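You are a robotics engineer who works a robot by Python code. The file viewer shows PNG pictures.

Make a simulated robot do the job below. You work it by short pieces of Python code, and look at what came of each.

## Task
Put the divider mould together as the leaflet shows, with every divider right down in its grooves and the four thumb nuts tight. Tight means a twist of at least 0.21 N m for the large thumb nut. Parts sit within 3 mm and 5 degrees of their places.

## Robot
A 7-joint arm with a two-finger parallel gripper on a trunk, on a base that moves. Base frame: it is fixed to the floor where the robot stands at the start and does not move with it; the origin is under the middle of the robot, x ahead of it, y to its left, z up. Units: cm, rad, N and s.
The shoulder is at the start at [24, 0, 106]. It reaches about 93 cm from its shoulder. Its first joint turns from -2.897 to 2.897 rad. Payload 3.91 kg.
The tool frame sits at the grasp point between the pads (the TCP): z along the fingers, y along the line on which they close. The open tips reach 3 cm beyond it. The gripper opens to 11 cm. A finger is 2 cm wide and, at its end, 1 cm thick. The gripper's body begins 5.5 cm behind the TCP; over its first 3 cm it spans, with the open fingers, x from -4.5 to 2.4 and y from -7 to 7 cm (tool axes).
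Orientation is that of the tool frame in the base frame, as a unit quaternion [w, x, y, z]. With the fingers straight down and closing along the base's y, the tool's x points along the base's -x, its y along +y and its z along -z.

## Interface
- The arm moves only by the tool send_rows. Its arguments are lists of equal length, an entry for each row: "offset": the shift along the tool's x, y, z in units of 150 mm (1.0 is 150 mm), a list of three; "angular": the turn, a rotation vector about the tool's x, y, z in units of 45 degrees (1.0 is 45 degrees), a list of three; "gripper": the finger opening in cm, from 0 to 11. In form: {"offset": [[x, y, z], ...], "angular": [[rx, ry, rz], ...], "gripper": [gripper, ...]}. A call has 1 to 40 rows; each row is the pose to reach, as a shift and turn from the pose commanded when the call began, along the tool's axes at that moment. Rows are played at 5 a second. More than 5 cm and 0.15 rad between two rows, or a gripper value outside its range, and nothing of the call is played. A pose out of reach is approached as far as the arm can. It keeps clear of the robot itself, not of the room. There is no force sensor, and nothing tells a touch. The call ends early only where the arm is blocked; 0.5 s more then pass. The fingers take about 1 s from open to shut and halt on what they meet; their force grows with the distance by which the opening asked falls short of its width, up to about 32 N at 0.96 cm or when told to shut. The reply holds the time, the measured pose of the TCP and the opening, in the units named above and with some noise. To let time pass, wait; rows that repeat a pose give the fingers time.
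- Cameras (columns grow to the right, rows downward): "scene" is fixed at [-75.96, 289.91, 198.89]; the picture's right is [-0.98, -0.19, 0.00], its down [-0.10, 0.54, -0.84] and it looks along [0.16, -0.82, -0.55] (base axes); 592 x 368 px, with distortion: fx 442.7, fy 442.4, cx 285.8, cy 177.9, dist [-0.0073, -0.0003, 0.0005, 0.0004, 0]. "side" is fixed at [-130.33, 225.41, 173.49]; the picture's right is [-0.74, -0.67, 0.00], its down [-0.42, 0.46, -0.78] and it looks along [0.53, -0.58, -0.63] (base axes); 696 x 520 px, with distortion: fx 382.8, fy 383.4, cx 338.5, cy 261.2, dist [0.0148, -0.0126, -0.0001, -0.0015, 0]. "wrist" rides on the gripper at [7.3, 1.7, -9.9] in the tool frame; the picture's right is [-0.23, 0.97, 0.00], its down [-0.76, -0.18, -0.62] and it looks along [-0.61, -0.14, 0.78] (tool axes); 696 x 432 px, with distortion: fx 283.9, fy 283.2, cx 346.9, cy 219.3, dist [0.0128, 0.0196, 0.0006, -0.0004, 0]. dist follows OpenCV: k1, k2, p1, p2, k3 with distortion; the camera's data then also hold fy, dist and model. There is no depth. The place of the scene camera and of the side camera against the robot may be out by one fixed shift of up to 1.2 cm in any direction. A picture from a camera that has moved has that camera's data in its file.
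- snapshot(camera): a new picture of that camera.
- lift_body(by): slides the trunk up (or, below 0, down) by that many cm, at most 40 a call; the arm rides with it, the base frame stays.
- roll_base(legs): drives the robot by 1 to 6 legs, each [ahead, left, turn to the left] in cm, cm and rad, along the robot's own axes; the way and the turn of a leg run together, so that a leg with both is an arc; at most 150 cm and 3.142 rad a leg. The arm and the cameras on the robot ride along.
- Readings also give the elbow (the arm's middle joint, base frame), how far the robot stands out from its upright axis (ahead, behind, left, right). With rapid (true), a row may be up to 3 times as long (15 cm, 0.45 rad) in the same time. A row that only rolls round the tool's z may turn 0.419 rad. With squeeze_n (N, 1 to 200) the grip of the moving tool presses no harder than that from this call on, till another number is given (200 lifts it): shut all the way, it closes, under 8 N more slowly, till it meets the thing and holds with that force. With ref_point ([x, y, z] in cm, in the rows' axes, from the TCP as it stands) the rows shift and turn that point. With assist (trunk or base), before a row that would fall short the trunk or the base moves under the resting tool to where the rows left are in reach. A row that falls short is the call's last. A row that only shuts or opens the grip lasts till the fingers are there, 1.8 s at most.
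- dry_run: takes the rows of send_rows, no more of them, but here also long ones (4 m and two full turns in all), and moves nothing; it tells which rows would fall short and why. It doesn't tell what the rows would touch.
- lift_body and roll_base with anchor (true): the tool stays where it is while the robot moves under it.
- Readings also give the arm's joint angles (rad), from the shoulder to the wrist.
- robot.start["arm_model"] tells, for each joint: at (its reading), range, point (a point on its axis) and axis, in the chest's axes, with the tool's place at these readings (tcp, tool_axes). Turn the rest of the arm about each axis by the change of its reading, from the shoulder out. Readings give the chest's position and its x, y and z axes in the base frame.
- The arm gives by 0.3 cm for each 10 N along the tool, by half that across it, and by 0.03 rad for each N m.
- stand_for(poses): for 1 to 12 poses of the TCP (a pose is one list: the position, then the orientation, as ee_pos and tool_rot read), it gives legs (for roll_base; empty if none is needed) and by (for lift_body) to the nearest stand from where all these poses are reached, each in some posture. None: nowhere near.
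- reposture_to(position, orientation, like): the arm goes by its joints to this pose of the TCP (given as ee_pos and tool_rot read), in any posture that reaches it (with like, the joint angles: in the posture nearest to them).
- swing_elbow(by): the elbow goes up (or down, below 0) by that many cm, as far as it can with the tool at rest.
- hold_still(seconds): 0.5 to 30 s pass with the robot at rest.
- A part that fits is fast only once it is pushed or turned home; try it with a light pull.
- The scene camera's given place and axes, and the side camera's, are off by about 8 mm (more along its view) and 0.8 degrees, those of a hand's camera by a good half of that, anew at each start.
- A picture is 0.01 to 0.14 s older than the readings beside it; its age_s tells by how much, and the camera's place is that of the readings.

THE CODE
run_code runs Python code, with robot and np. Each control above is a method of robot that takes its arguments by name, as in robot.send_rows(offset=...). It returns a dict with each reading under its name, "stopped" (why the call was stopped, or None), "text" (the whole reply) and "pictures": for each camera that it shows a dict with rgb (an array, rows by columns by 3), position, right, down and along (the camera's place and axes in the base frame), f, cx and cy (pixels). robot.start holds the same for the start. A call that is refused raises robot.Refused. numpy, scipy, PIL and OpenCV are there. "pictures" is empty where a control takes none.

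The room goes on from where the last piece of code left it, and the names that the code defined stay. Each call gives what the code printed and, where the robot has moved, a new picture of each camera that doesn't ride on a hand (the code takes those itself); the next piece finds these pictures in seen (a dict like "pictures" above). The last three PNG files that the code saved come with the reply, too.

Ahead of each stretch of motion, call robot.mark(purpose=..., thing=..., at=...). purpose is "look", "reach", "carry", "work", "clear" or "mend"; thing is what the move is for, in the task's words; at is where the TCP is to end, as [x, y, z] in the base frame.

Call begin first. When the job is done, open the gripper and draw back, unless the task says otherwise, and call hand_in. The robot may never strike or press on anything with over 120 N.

Request:
begin()

```text
The code runs in /workdir/runs/start0.
t: 0.0
ee_pos: [33.43, 34.62, 121.42]
tool_rot: [0.0, 0.0, 1.0, 0.0]
finger_gap: 10.98
joint angles: [-0.234, 2.056, -0.923, 1.78, -0.894, 2.009, -0.806]
elbow: [53.72, 10.04, 124.46]
trunk travel left (down, up): [-57.5, 10.7]
robot x, y, heading: [0.01, 0.03, 0.002]
stands out: [60.8, 34.0, 41.6, 34.0]
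chest position: [14.01, -0.04, 105.95]
chest axes: [[1.0, 0.0, 0.0], [0.0, 1.0, 0.0], [0.0, 0.0, 1.0]]
at 0 s; pictures: scene, side
```

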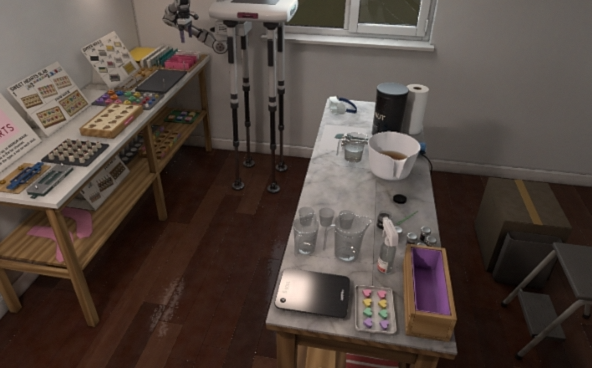

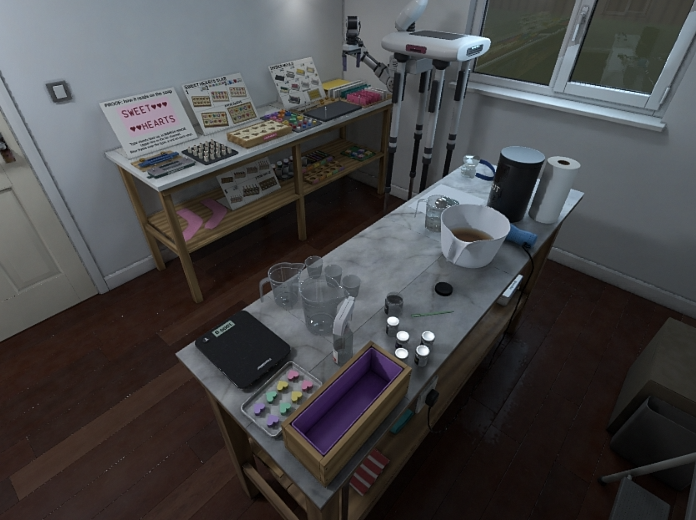

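```python
import numpy as np, cv2
from PIL import Image
print(robot.start.keys())
for k,v in robot.start.items():
    if k!='pictures': print(k, v)
for c,p in robot.start['pictures'].items():
    print(c,{k:v for k,v in p.items() if k!='rgb'})
w=robot.snapshot(camera='wrist')
print(w.keys())
p=w['pictures']['wrist']
print({k:v for k,v in p.items() if k!='rgb'})
Image.fromarray(p['rgb']).resize((1392,864),Image.LANCZOS).save('w0.png')
s=robot.start['pictures']['scene']['rgb']
Image.fromarray(s[0:260,0:300]).resize((1200,1040),Image.LANCZOS).save('s0.png')
s=robot.start['pictures']['side']['rgb']
Image.fromarray(s[0:240,80:440]).resize((1440,960),Image.LANCZOS).save('s1.png')
```

```text
dict_keys(['stopped', 'text', 't', 'ee_pos', 'tool_rot', 'finger_gap', 'joint angles', 'elbow', 'trunk travel left (down, up)', 'robot x, y, heading', 'stands out', 'chest position', 'chest axes', 'pictures', 'arm_model'])
stopped None
text t: 0.0
ee_pos: [33.43, 34.62, 121.42]
tool_rot: [0.0, 0.0, 1.0, 0.0]
finger_gap: 10.98
joint angles: [-0.234, 2.056, -0.923, 1.78, -0.894, 2.009, -0.806]
elbow: [53.72, 10.04, 124.46]
trunk travel left (down, up): [-57.5, 10.7]
robot x, y, heading: [0.01, 0.03, 0.002]
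stands out: [60.8, 34.0, 41.6, 34.0]
chest position: [14.01, -0.04, 105.95]
chest axes: [[1.0, 0.0, 0.0], [0.0, 1.0, 0.0], [0.0, 0.0, 1.0]]
t 0.0
ee_pos [33.43, 34.62, 121.42]
tool_rot [0.0, 0.0, 1.0, 0.0]
finger_gap 10.98
joint angles [-0.234, 2.056, -0.923, 1.78, -0.894, 2.009, -0.806]
elbow [53.72, 10.04, 124.46]
trunk travel left (down, up) [-57.5, 10.7]
robot x, y, heading [0.01, 0.03, 0.002]
stands out [60.8, 34.0, 41.6, 34.0]
chest position [14.01, -0.04, 105.95]
chest axes [[1.0, 0.0, 0.0], [0.0, 1.0, 0.0], [0.0, 0.0, 1.0]]
arm_model {'at': [-0.23353, 2.05513, -0.92363, 1.78041, -0.89431, 2.0094, -0.80617], 'range': [[-2.86234, 2.86234], [-1.15192, 2.16421], [-2.56563, 2.56563], [0.03491, 2.56563], [-2.86234, 2.86234], [-2.00713, 2.00713], [-3.00197, 3.00197]], 'point': [[10.0, 0.0, 10.0], [10.0, 0.0, 0.0], [19.3, 2.21, 5.03], [39.38, 9.88, 18.65], [34.79, 18.63, 25.54], [19.45, 34.62, 35.94], [19.44, 34.62, 28.94]], 'axis': [[0.0, 0.0, -1.0], [0.2314, -0.9728, 0.0], [0.8609, 0.2048, 0.4657], [-0.2219, -0.6725, 0.706], [-0.6269, 0.653, 0.425], [-0.7213, -0.6926, 0.0003], [-0.0004, -0.0001, -1.0]], 'slides': [False, False, False, False, False, False, False], 'tcp': [19.44, 34.62, 15.44], 'tool_axes': [[-1.0, -0.0004, 0.0004], [-0.0004, 1.0, -0.0001], [-0.0004, -0.0001, -1.0]]}
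scene {'position': array([-75.96, 289.91, 198.89]), 'right': array([-0.982 , -0.1887,  0.    ]), 'down': array([-0.1035,  0.5385, -0.8363]), 'along': array([ 0.1578, -0.8212, -0.5483]), 'f': 442.7, 'cx': 285.8, 'cy': 177.9, 'fy': 442.4, 'dist': array([-0.0073, -0.0003,  0.0005,  0.0004,  0.    ]), 'model': 'radial', 'age_s': 0.129}
wrist {'position': array([ 25.94,  36.23, 131.48]), 'right': array([ 0.2256,  0.9742, -0.0015]), 'down': array([ 0.7622, -0.1755,  0.6231]), 'along': array([ 0.6068, -0.1417, -0.7821]), 'f': 283.9, 'cx': 346.9, 'cy': 219.3, 'fy': 283.2, 'dist': array([ 0.0128,  0.0196,  0.0006, -0.0004,  0.    ]), 'model': 'radial', 'age_s': 0.098}
side {'position': array([-130.33,  225.41,  173.49]), 'right': array([-0.7391, -0.6736,  0.    ]), 'down': array([-0.4219,  0.4629, -0.7796]), 'along': array([ 0.5251, -0.5762, -0.6263]), 'f': 382.8, 'cx': 338.5, 'cy': 261.2, 'fy': 383.4, 'dist': array([ 0.0148, -0.0126, -0.0001, -0.0015,  0.    ]), 'model': 'radial', 'age_s': 0.101}
dict_keys(['stopped', 'text', 'taken', 'pictures'])
{'position': array([ 25.94,  36.23, 131.48]), 'right': array([ 0.2256,  0.9742, -0.0015]), 'down': array([ 0.7622, -0.1755,  0.6231]), 'along': array([ 0.6068, -0.1417, -0.7821]), 'f': 283.9, 'cx': 346.9, 'cy': 219.3, 'fy': 283.2, 'dist': array([ 0.0128,  0.0196,  0.0006, -0.0004,  0.    ]), 'model': 'radial', 'age_s': 0.098}
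at 0 s; pictures: w0.png, s0.png, s1.png
```

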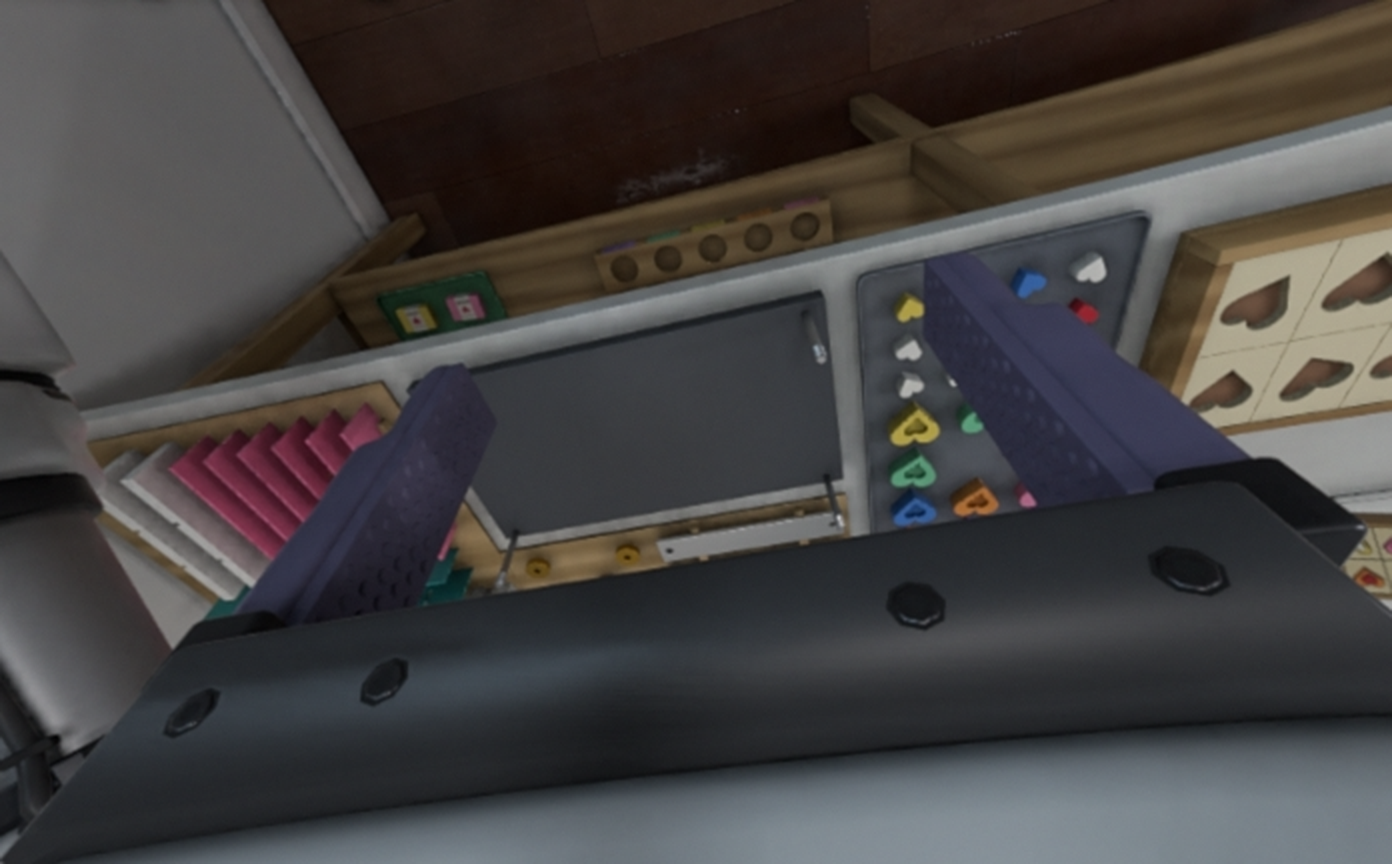

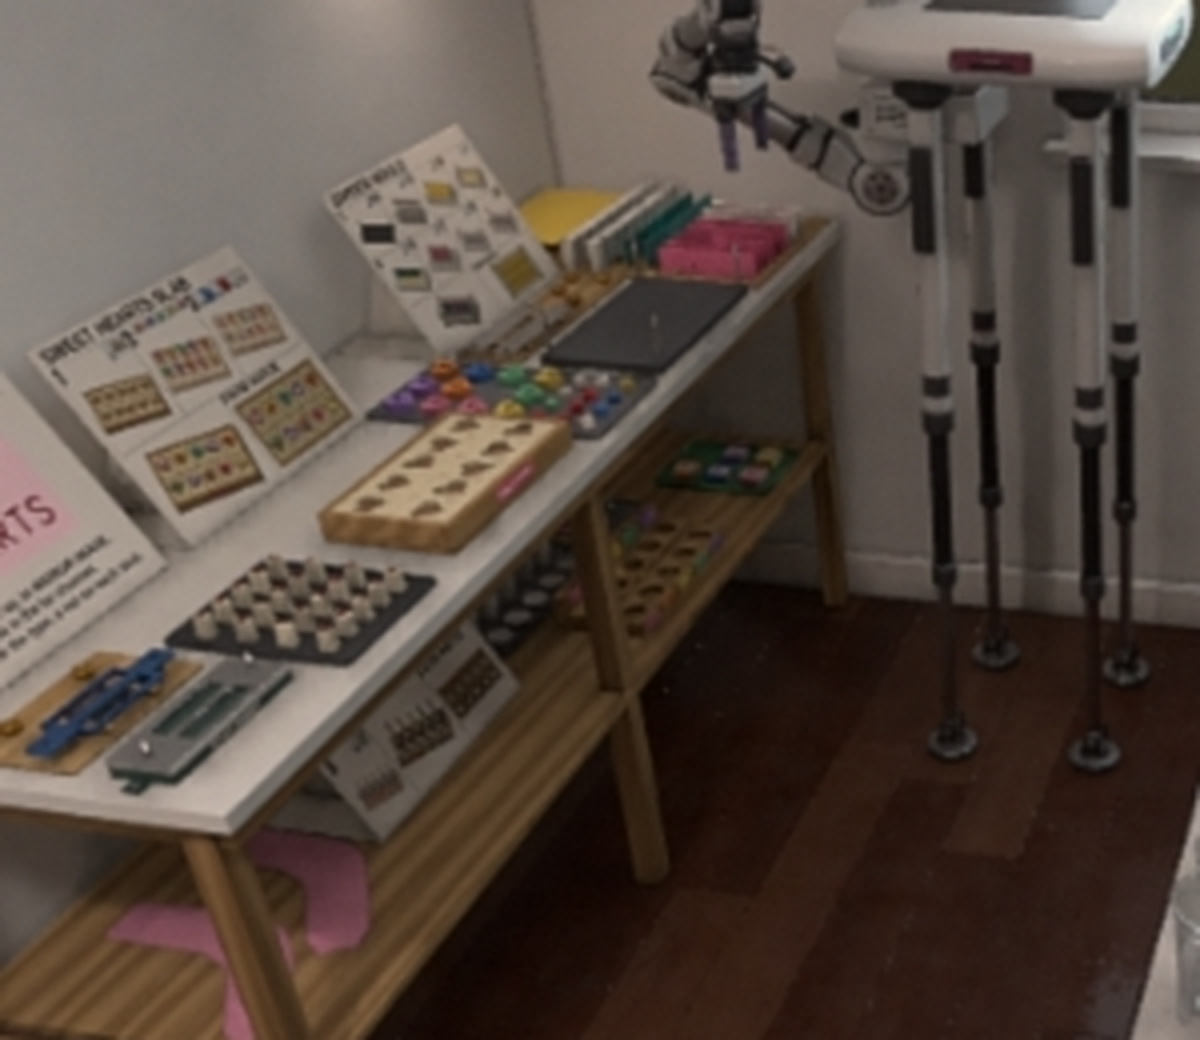

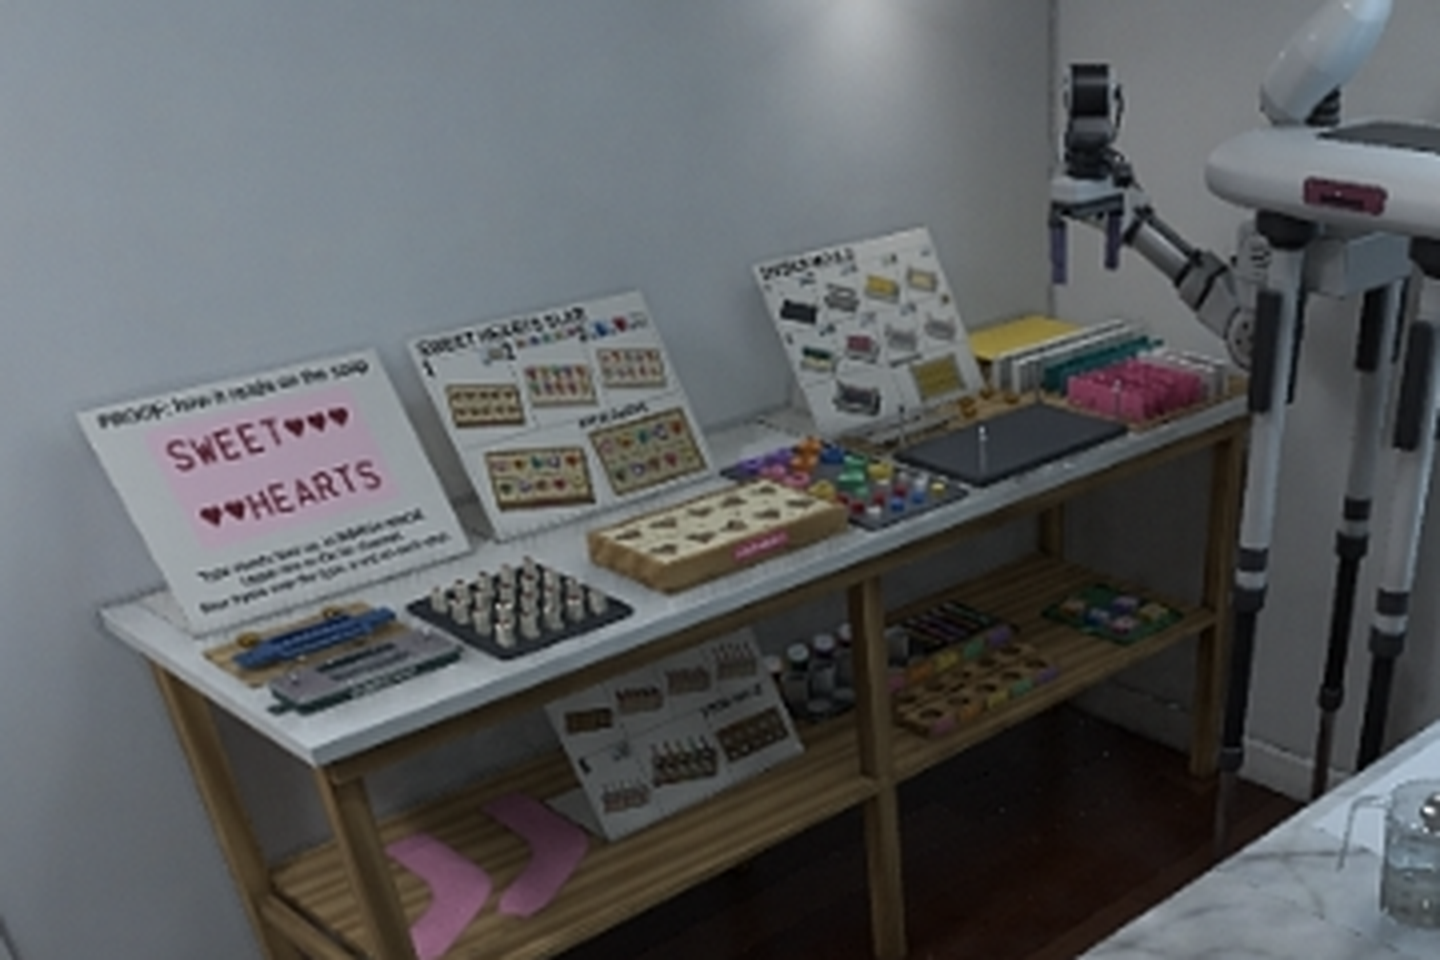

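```python
from scipy.spatial.transform import Rotation as Rot
from scipy.optimize import least_squares
import pickle, os, time
def Kmat(p): return np.array([[p['f'],0,p['cx']],[0,p['fy'],p['cy']],[0,0,1.]])
def camR(p):
    M=np.array([p['right'],p['down'],p['along']],float).T
    u,s,vt=np.linalg.svd(M); return u@vt
def ray(p,uv):
    x=cv2.undistortPoints(np.array(uv,float).reshape(-1,1,2),Kmat(p),np.array(p['dist'],float)).reshape(2)
    d=camR(p)@np.array([x[0],x[1],1]); return np.array(p['position'],float), d/np.linalg.norm(d)
def proj(p,X):
    X=np.array(X,float).reshape(-1,3)
    Xc=(X-p['position'])@camR(p)
    uv,_=cv2.projectPoints(Xc,np.zeros(3),np.zeros(3),Kmat(p),np.array(p['dist'],float))
    return uv.reshape(-1,2)
def tri(*obs):
    A=np.zeros((3,3));b=np.zeros(3)
    for p,uv in obs:
        o,d=ray(p,uv); M=np.eye(3)-np.outer(d,d); A+=M;b+=M@o
    X=np.linalg.solve(A,b)
    return X.round(2),[float(np.linalg.norm(proj(p,X)[0]-uv).round(1)) for p,uv in obs]
def onz(p,uv,z):
    o,d=ray(p,uv); return (o+d*(z-o[2])/d[2]).round(2)
SC=robot.start['pictures']['scene'];SI=robot.start['pictures']['side'];W0=p
sc=lambda u,v:(SC,((u+.5)/4-.5,(v+.5)/4-.5))
si=lambda u,v:(SI,((u+.5)/4-.5+80,(v+.5)/4-.5))
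w0=lambda u,v:(W0,((u+.5)/2-.5,(v+.5)/2-.5))
print('leaf TL',tri(sc(324,197),si(752,262)))
print('leaf TR',tri(sc(457,124),si(925,228)))
print('leaf BL',tri(sc(441,353),si(820,437)))
print('leaf BR',tri(sc(560,272),si(990,390)))
print('base near-left',tri(sc(655,371),si(981,484),w0(822,293)))
print('base near-right',tri(sc(746,288),si(1130,427)))
print('base far-left',tri(sc(544,359),si(897,457),w0(843,480)))
print('base far-right',tri(sc(634,278),si(1040,403),w0(508,538)))
print('stud top near left',tri(sc(655,318),si(982,430),w0(820,358)))
print('table corner',tri(sc(228,820),si(314,752)))
print('table corner',tri(sc(838,222),w0(0,0)))
```

```text
leaf TL (array([104.78,  40.42, 112.87]), [1.6, 1.5])
leaf TR (array([105.89,  -3.01, 112.44]), [2.0, 2.1])
leaf BL (array([90.66, 40.17, 86.9 ]), [2.5, 2.4])
leaf BR (array([93.36, -7.08, 84.52]), [1.9, 1.9])
base near-left (array([49.31, 42.26, 87.78]), [4.5, 1.6, 11.0])
base near-right (array([55.36, -4.92, 85.16]), [1.4, 1.4])
base far-left (array([69.62, 42.1 , 88.03]), [3.5, 2.1, 4.2])
base far-right (array([71.02,  3.76, 88.1 ]), [3.6, 1.3, 6.8])
stud top near left (array([49.79, 40.56, 95.96]), [3.4, 1.6, 9.0])
table corner (array([ 49.46, 159.13,  84.28]), [2.3, 2.0])
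table corner (array([ 24.71,  18.8 , 109.46]), [4.3, 86.7])
at 0 s; pictures: none, as the robot has not moved
```

```python
def q2R(q): return Rot.from_quat([q[1],q[2],q[3],q[0]]).as_matrix()
def R2q(R):
    q=Rot.from_matrix(R).as_quat(); return [float(q[3]),float(q[0]),float(q[1]),float(q[2])]
def Rz(a): return Rot.from_euler('z',a,degrees=True).as_matrix()
def Ry(a): return Rot.from_euler('y',a,degrees=True).as_matrix()
def Rx(a): return Rot.from_euler('x',a,degrees=True).as_matrix()
RD=q2R([0,0,1,0])
class S: pass
st=S(); st.p=np.array(robot.start['ee_pos'],float); st.R=RD.copy(); st.g=11.0; st.last=robot.start
# camera in the tool frame
CAMP=RD.T@(W0['position']-st.p); CAMR=RD.T@camR(W0)
print(CAMP,CAMR.T)
def fakecam(pp,R):
    d=dict(W0); d['position']=np.array(pp)+R@CAMP; M=R@CAMR; d['right'],d['down'],d['along']=M.T; return d
def mkrows(wps,step=3.5,astep=0.12,ease=True,p0=None,R0=None,g0=None):
    """wps: list of (p,R,g). returns absolute rows along the polyline"""
    p0=st.p if p0 is None else p0; R0=st.R if R0 is None else R0; g0=st.g if g0 is None else g0
    rows=[]
    for w in wps:
        p1,R1,g1=w[:3]; s=w[3] if len(w)>3 else step
        p1=np.array(p1,float); R1=R0 if R1 is None else R1; g1=g0 if g1 is None else g1
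        rv=Rot.from_matrix(R0.T@R1).as_rotvec()
        n=max(1,int(np.ceil(max(np.linalg.norm(p1-p0)/s,np.linalg.norm(rv)/astep)-1e-6)))
        for i in range(1,n+1):
            t=i/n; rows.append((p0+(p1-p0)*t,R0@Rot.from_rotvec(rv*t).as_matrix(),g0+(g1-g0)*t))
        p0,R0,g0=p1,R1,g1
    return rows
def rel(rows):
    off=[(st.R.T@(r[0]-st.p)/15).tolist() for r in rows]
    ang=[];prev=np.zeros(3)
    for r in rows:
        rv=Rot.from_matrix(st.R.T@r[1]).as_rotvec(); n=np.linalg.norm(rv)
        if n>1e-6:
            alt=rv*(1-2*np.pi/n)
            if np.linalg.norm(alt-prev)<np.linalg.norm(rv-prev): rv=alt
        prev=rv; ang.append((rv/(np.pi/4)).tolist())
    return dict(offset=off,angular=ang,gripper=[float(np.clip(r[2],0,11)) for r in rows])
def report(r):
    Rm=q2R(r['tool_rot']); e=Rot.from_matrix(Rm@st.R.T).as_rotvec()
    print('t',r['t'],'pos',r['ee_pos'],'err',(np.array(r['ee_pos'])-st.p).round(2),'rot err deg',np.degrees(e).round(2),'gap',r['finger_gap'],'q',r['joint angles'],'elbow',r['elbow'],'chest z',r['chest position'][2],'STOP' if r['stopped'] else '',r['stopped'] or '')
def play(rows,**kw):
    r=None
    for i in range(0,len(rows),40):
        ch=rows[i:i+40]
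        r=robot.send_rows(**rel(ch),**kw); st.last=r
        st.p,st.R,st.g=ch[-1][0].copy(),ch[-1][1].copy(),ch[-1][2]
        report(r)
        if r['stopped']:
            print(r['text']); break
    return r
def go(wps,step=3.5,astep=0.12,**kw): return play(mkrows(wps,step,astep),**kw)
def dry(wps,step=3.5,astep=0.12):
    rows=mkrows(wps,step,astep)
    if len(rows)>40: rows=[rows[int(round(i))] for i in np.linspace(0,len(rows)-1,40)]
    r=robot.dry_run(**rel(rows)); print(r['text']); return r
PICS={}
def snap(name,cam='wrist',scale=2,save=True,flip=False):
    p=robot.snapshot(camera=cam)['pictures'][cam]; p=dict(p); p['cmd']=(st.p.copy(),st.R.copy()); p['meas']=(st.last['ee_pos'],st.last['tool_rot']); PICS[name]=p
    if save:
        im=Image.fromarray(p['rgb']); im=im.resize((im.width*scale,im.height*scale),Image.LANCZOS)
        if flip: im=im.rotate(180)
        im.save(name+'.png')
    return p
LEAF=np.array([[104.8,40.4,112.9],[105.9,-3,112.5],[92,-4,86],[90.7,40.2,86.5]])
R=Ry(-50)@Rz(13)@RD
for cp in ([68,18,116],[72,18,113]):
    pp=np.array(cp)-R@CAMP
    print(pp,R[:,2],proj(fakecam(pp,R),LEAF).round())
dry([(np.array([68,18,116])-R@CAMP,R,11)])
```

```text
[  7.49   1.61 -10.06] [[-0.22557977  0.97422354  0.0015052 ]
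 [-0.76218024 -0.17551879 -0.62311671]
 [-0.60679078 -0.14170976  0.78212742]]
[ 80.63029066  18.11614759 115.40161257] [ 0.76604444  0.         -0.64278761] [[ 521.  203.]
 [ 190.  200.]
 [  65. -157.]
 [ 655. -181.]]
[ 84.63029066  18.11614759 112.40161257] [ 0.76604444  0.         -0.64278761] [[ 543.  226.]
 [ 170.  222.]
 [ -10. -209.]
 [ 748. -249.]]
every row is in reach
at 0 s; pictures: scene, side
```

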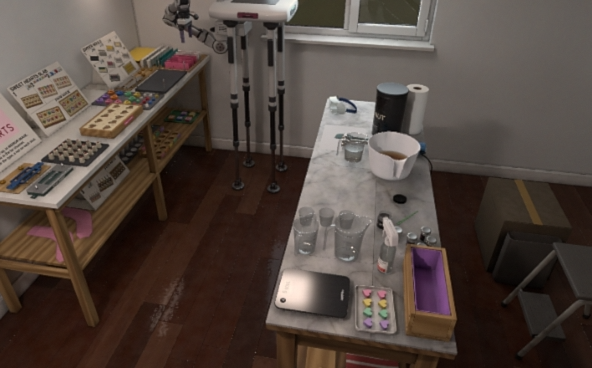

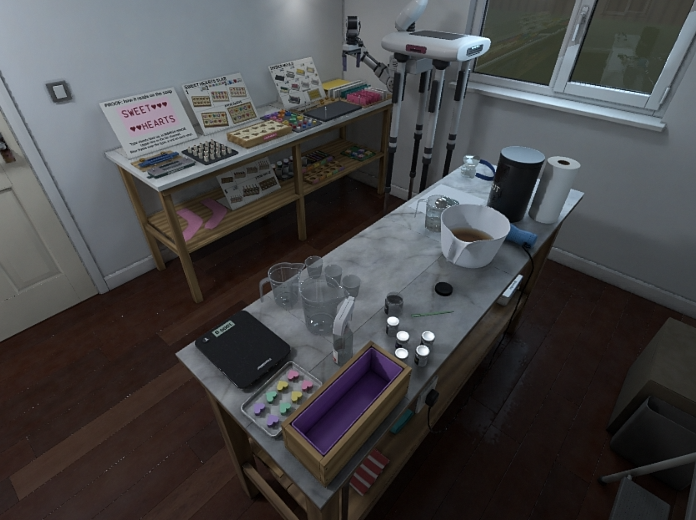

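```python
R2=Ry(-36)@Rz(13)@RD; p2=np.array([67,18,115])-R2@CAMP
print(p2,proj(fakecam(p2,R2),LEAF).round())
R1=Ry(-12)@Rz(13)@RD; p1=np.array([60,18,116.])
robot.mark(purpose='look',thing='leaflet and mould parts',at=p2.tolist())
go([(p1,R1,11)])
snap('a1',flip=True)
go([(p2,R2,11)])
snap('a2',flip=True)
```

```text
[ 79.11035403  18.11614759 111.36384338] [[521. 282.]
 [190. 279.]
 [146.  25.]
 [561.  16.]]
t 2.5 pos [59.91, 17.71, 115.69] err [-0.09 -0.29 -0.31] rot err deg [ 0.08  0.22 -0.06] gap 10.98 q [0.564, 1.936, -0.979, 1.925, -1.203, 1.939, -1.862] elbow [53.42, -15.04, 120.94] chest z 105.99  
t 4.2 pos [78.92, 18.0, 111.43] err [-0.19 -0.12  0.07] rot err deg [-0.06  0.13 -0.23] gap 10.98 q [0.541, 1.885, -1.251, 1.751, -1.796, 1.618, -2.149] elbow [54.77, -14.44, 118.2] chest z 105.98
at 4 s; pictures: scene, side, a1.png, a2.png
```

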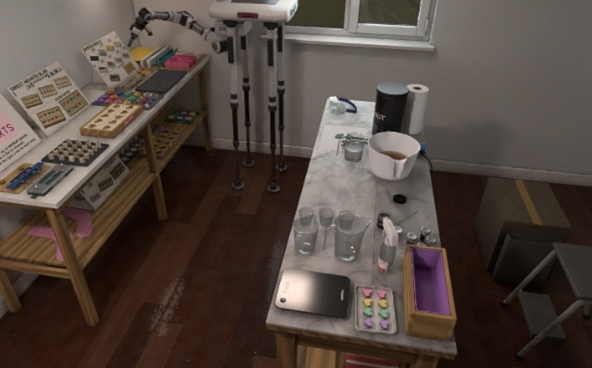

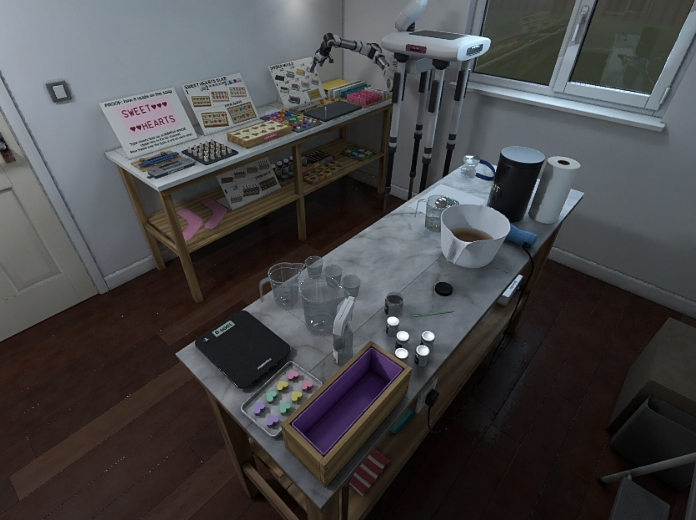

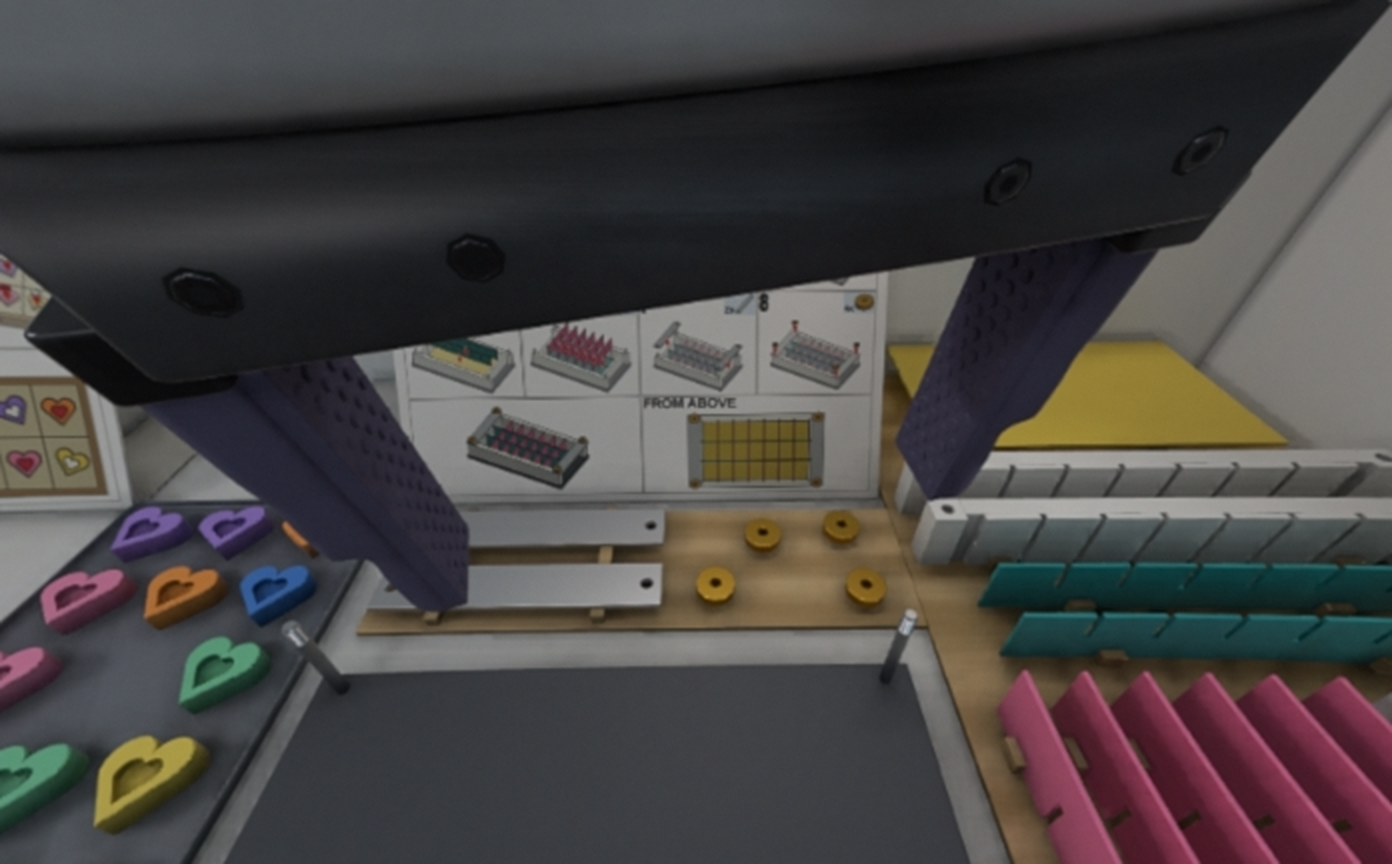

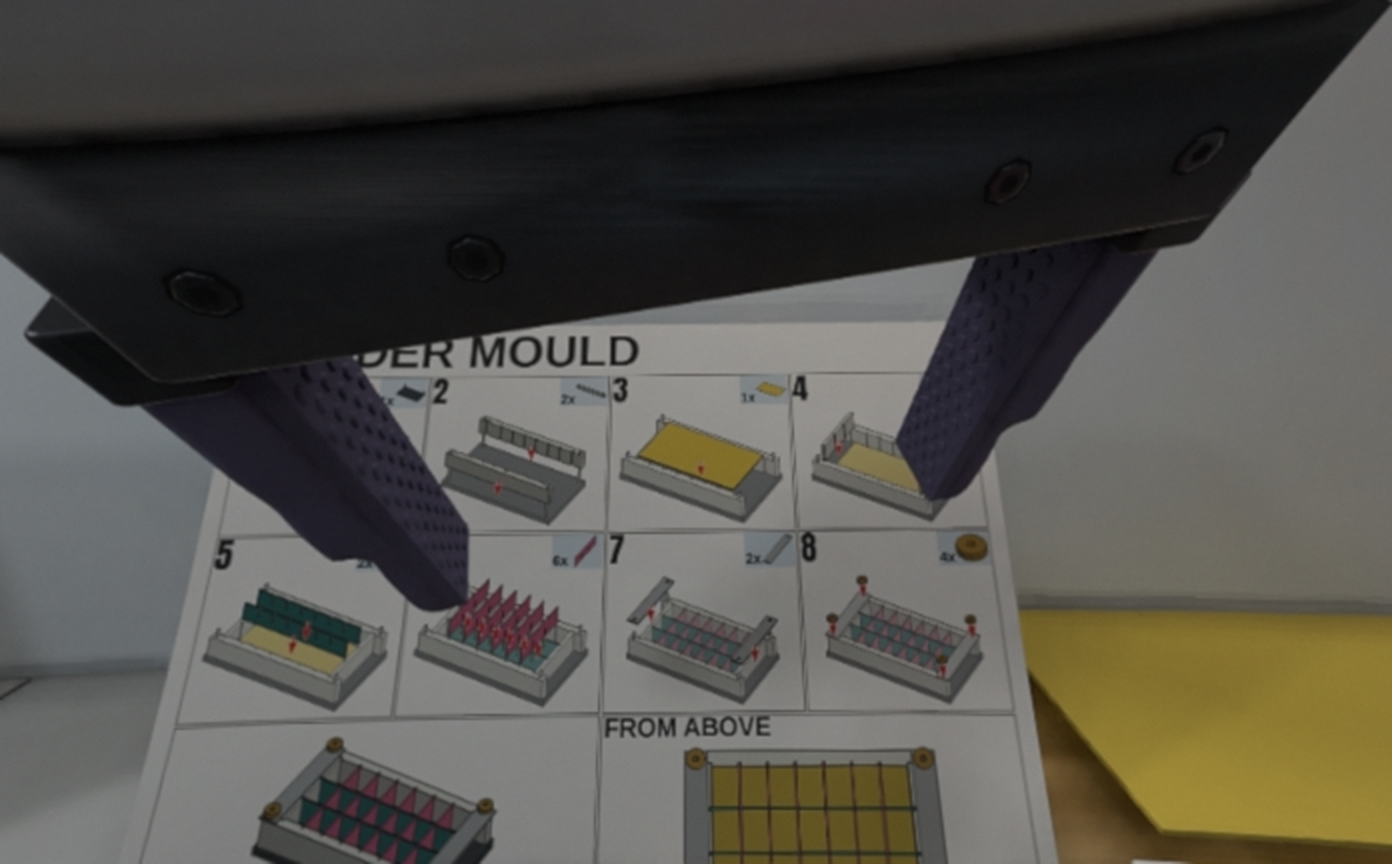

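```python
def snapavg(name,n=6,cam='wrist'):
    ps=[robot.snapshot(camera=cam)['pictures'][cam] for i in range(n)]
    p=dict(ps[-1]); p['rgbf']=np.mean([q['rgb'].astype(np.float32) for q in ps],0); p['rgb']=p['rgbf'].round().clip(0,255).astype(np.uint8)
    for k in ('position','right','down','along'): p[k]=np.mean([q[k] for q in ps],0)
    p['all']=[{k:q[k] for k in ('position','right','down','along')} for q in ps]
    p['cmd']=(st.p.copy(),st.R.copy()); p['meas']=(st.last['ee_pos'],st.last['tool_rot']); PICS[name]=p
    return p
def crop(p,box,scale,fn,flip=False,gain=1.0,gamma=1.0):
    a=p.get('rgbf',p['rgb']).astype(np.float32)
    if flip: a=a[::-1,::-1]
    x0,y0,x1,y1=box; a=np.ascontiguousarray(a[y0:y1,x0:x1])
    a=cv2.resize(a,None,fx=scale,fy=scale,interpolation=cv2.INTER_CUBIC)
    a=(np.clip(a*gain/255,0,1)**gamma*255).astype(np.uint8)
    Image.fromarray(a).save(fn)
p=snapavg('a2')
print([ (q['position']) for q in p['all']])
crop(p,(200,180,510,275),5,'c1.png',True,1.8)
crop(p,(85,260,310,365),6,'c2.png',True,1.8)
crop(p,(295,260,520,432),6,'c3.png',True,1.8)
```

```text
[array([ 67.08,  18.03, 115.09]), array([ 67.08,  18.03, 115.09]), array([ 67.08,  18.03, 115.09]), array([ 67.08,  18.03, 115.09]), array([ 67.08,  18.03, 115.09]), array([ 67.08,  18.03, 115.09])]
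at 4 s; pictures: c1.png, c2.png, c3.png
```

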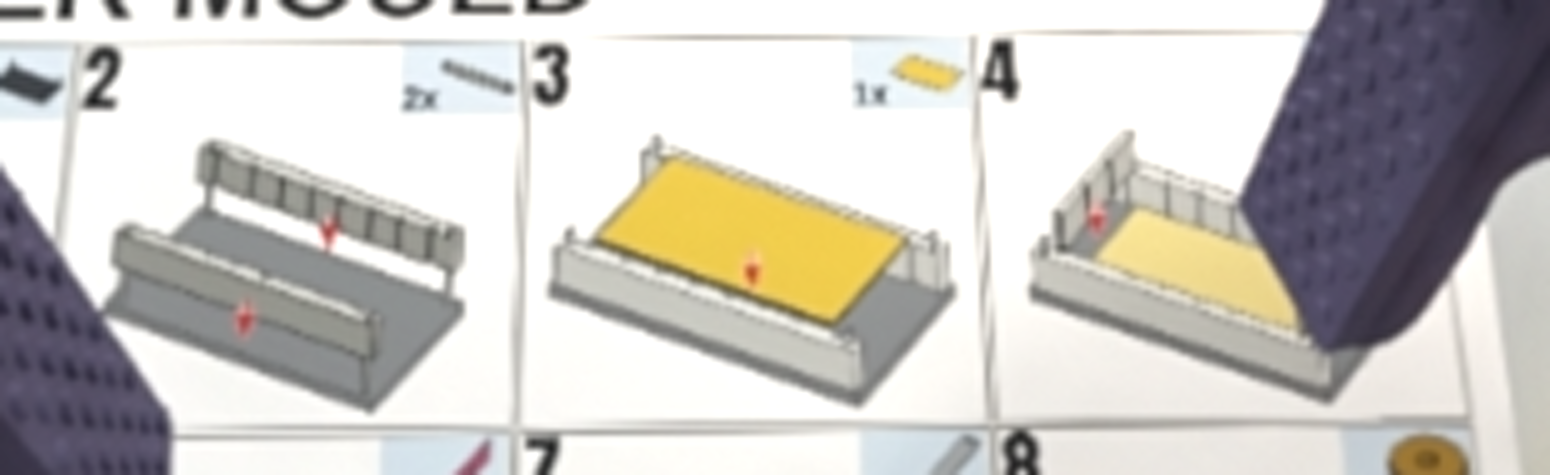

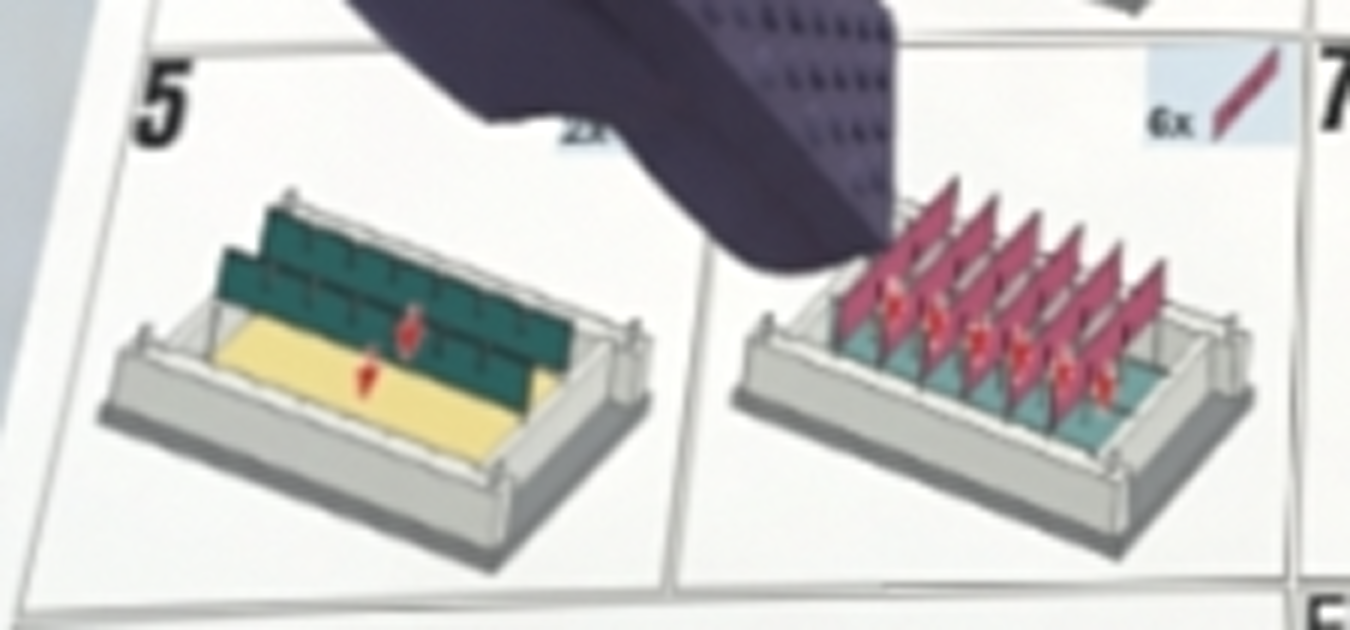

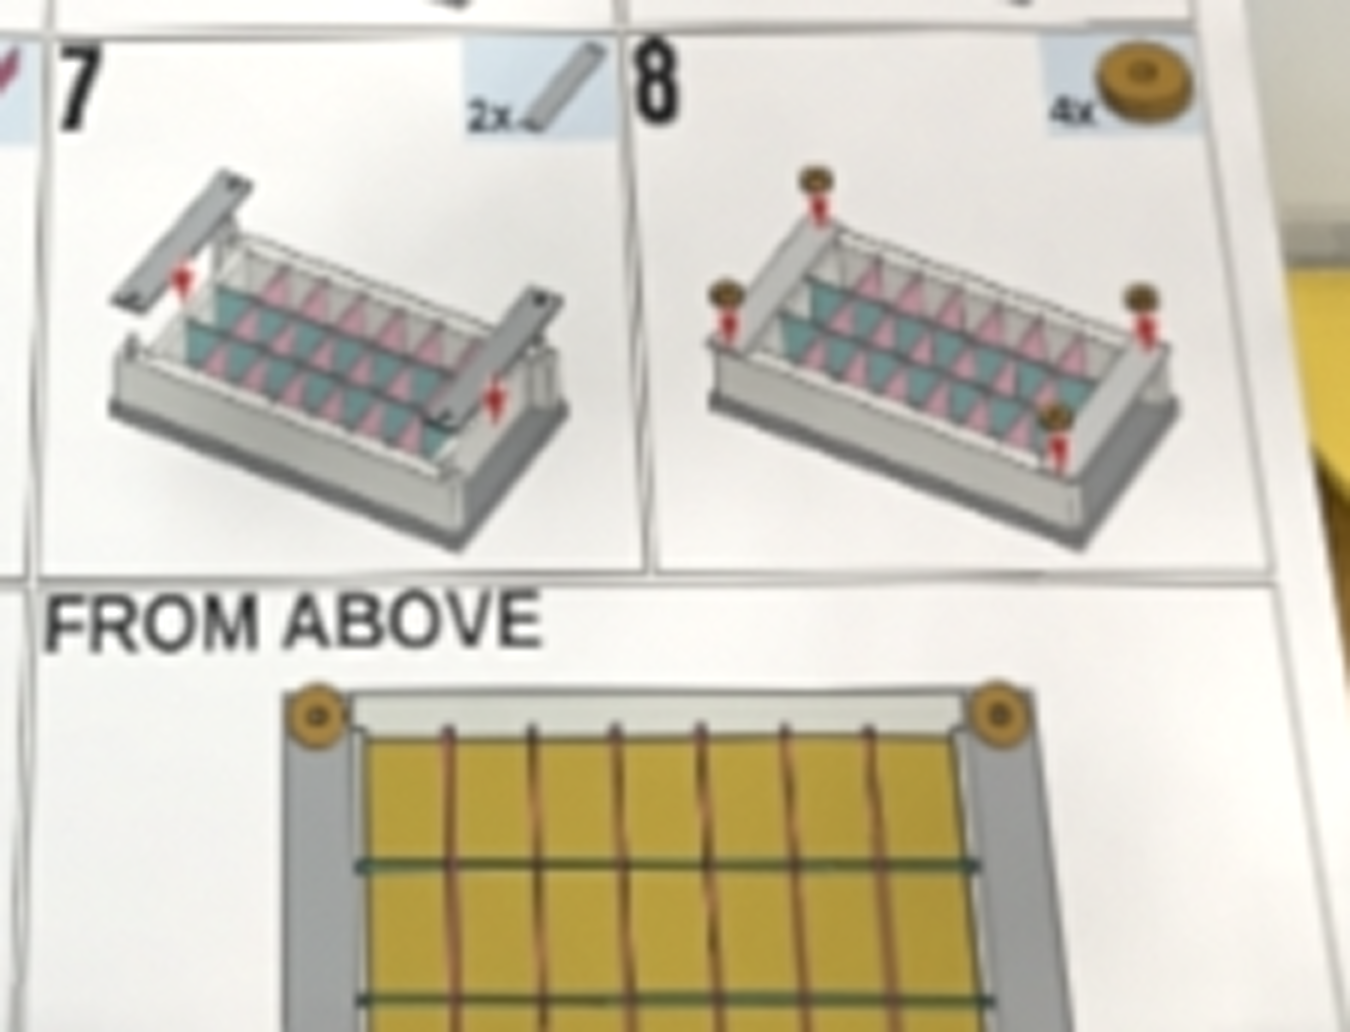

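```python
A1=PICS['a1'];A2=PICS['a2']
fl=lambda p,u,v:(p,(695-((u+.5)/2-.5),431-((v+.5)/2-.5)))
print('far-left stud top',tri(fl(A1,292,627),w0(838,523)))
print('far-left stud foot',tri(fl(A1,341,688),w0(828,478)))
print('far-right stud foot',tri(fl(A1,887,680),w0(515,533)))
print('far-right stud top',tri(fl(A1,911,614),w0(501,585)))
print('nut',tri(fl(A1,715,582),w0(628,555)))
print('nut',tri(fl(A1,866,584),w0(538,568)))
print('bar hole',tri(fl(A1,647,583),w0(669,551)))
print('yellow near left',tri(fl(A2,1160,829),sc(545,240)))
for nm,uv,z in [('wall1 hole L',(948,509),92),('wall2 hole R',(1383,457),92),('teal1',(1021,614),91),('teal2',(997,564),91),('pink1 far top',(1026,672),91),('pink2',(1086,672),91),('pink6',(1341,677),91),('yel FL',(890,346),92),('yel FR',(1158,342),92),('yel NR',(1287,441),92)]:
    print(nm,onz(*fl(A1,*uv),z))
crop(A1,(430,150,696,432),4,'c1.png',True,1.4)
crop(W0,(0,170,260,330),5,'c2.png',False,1.6)
sA=snapavg('scA',8,'scene'); crop(sA,(115,35,215,100),14,'c3.png',False,1.5)
```

```text
far-left stud top (array([68.09, 40.57, 94.22]), [1.6, 1.0])
far-left stud foot (array([68.08, 40.63, 87.53]), [1.2, 0.7])
far-right stud foot (array([68.  ,  5.76, 88.29]), [0.8, 0.4])
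far-right stud top (array([68.65,  5.63, 94.82]), [1.3, 0.7])
nut (array([76.24, 16.35, 86.77]), [0.1, 0.1])
nut (array([76.13,  4.82, 86.7 ]), [0.1, 0.0])
bar hole (array([75.73, 21.54, 87.5 ]), [0.4, 0.3])
yellow near left (array([ 8.801e+01, -2.000e-02,  9.379e+01]), [48.4, 4.1])
wall1 hole L [79.02 -0.92 92.  ]
wall2 hole R [ 84.75 -35.9   92.  ]
teal1 [70.98 -3.08 91.  ]
teal2 [74.84 -3.14 91.  ]
pink1 far top [67.18 -1.67 91.  ]
pink2 [67.24 -5.13 91.  ]
pink6 [ 67.44 -18.96  91.  ]
yel FL [101.77  -2.57  92.  ]
yel FR [102.2  -30.25  92.  ]
yel NR [ 86.63 -30.68  92.  ]
at 4 s; pictures: c1.png, c2.png, c3.png
```

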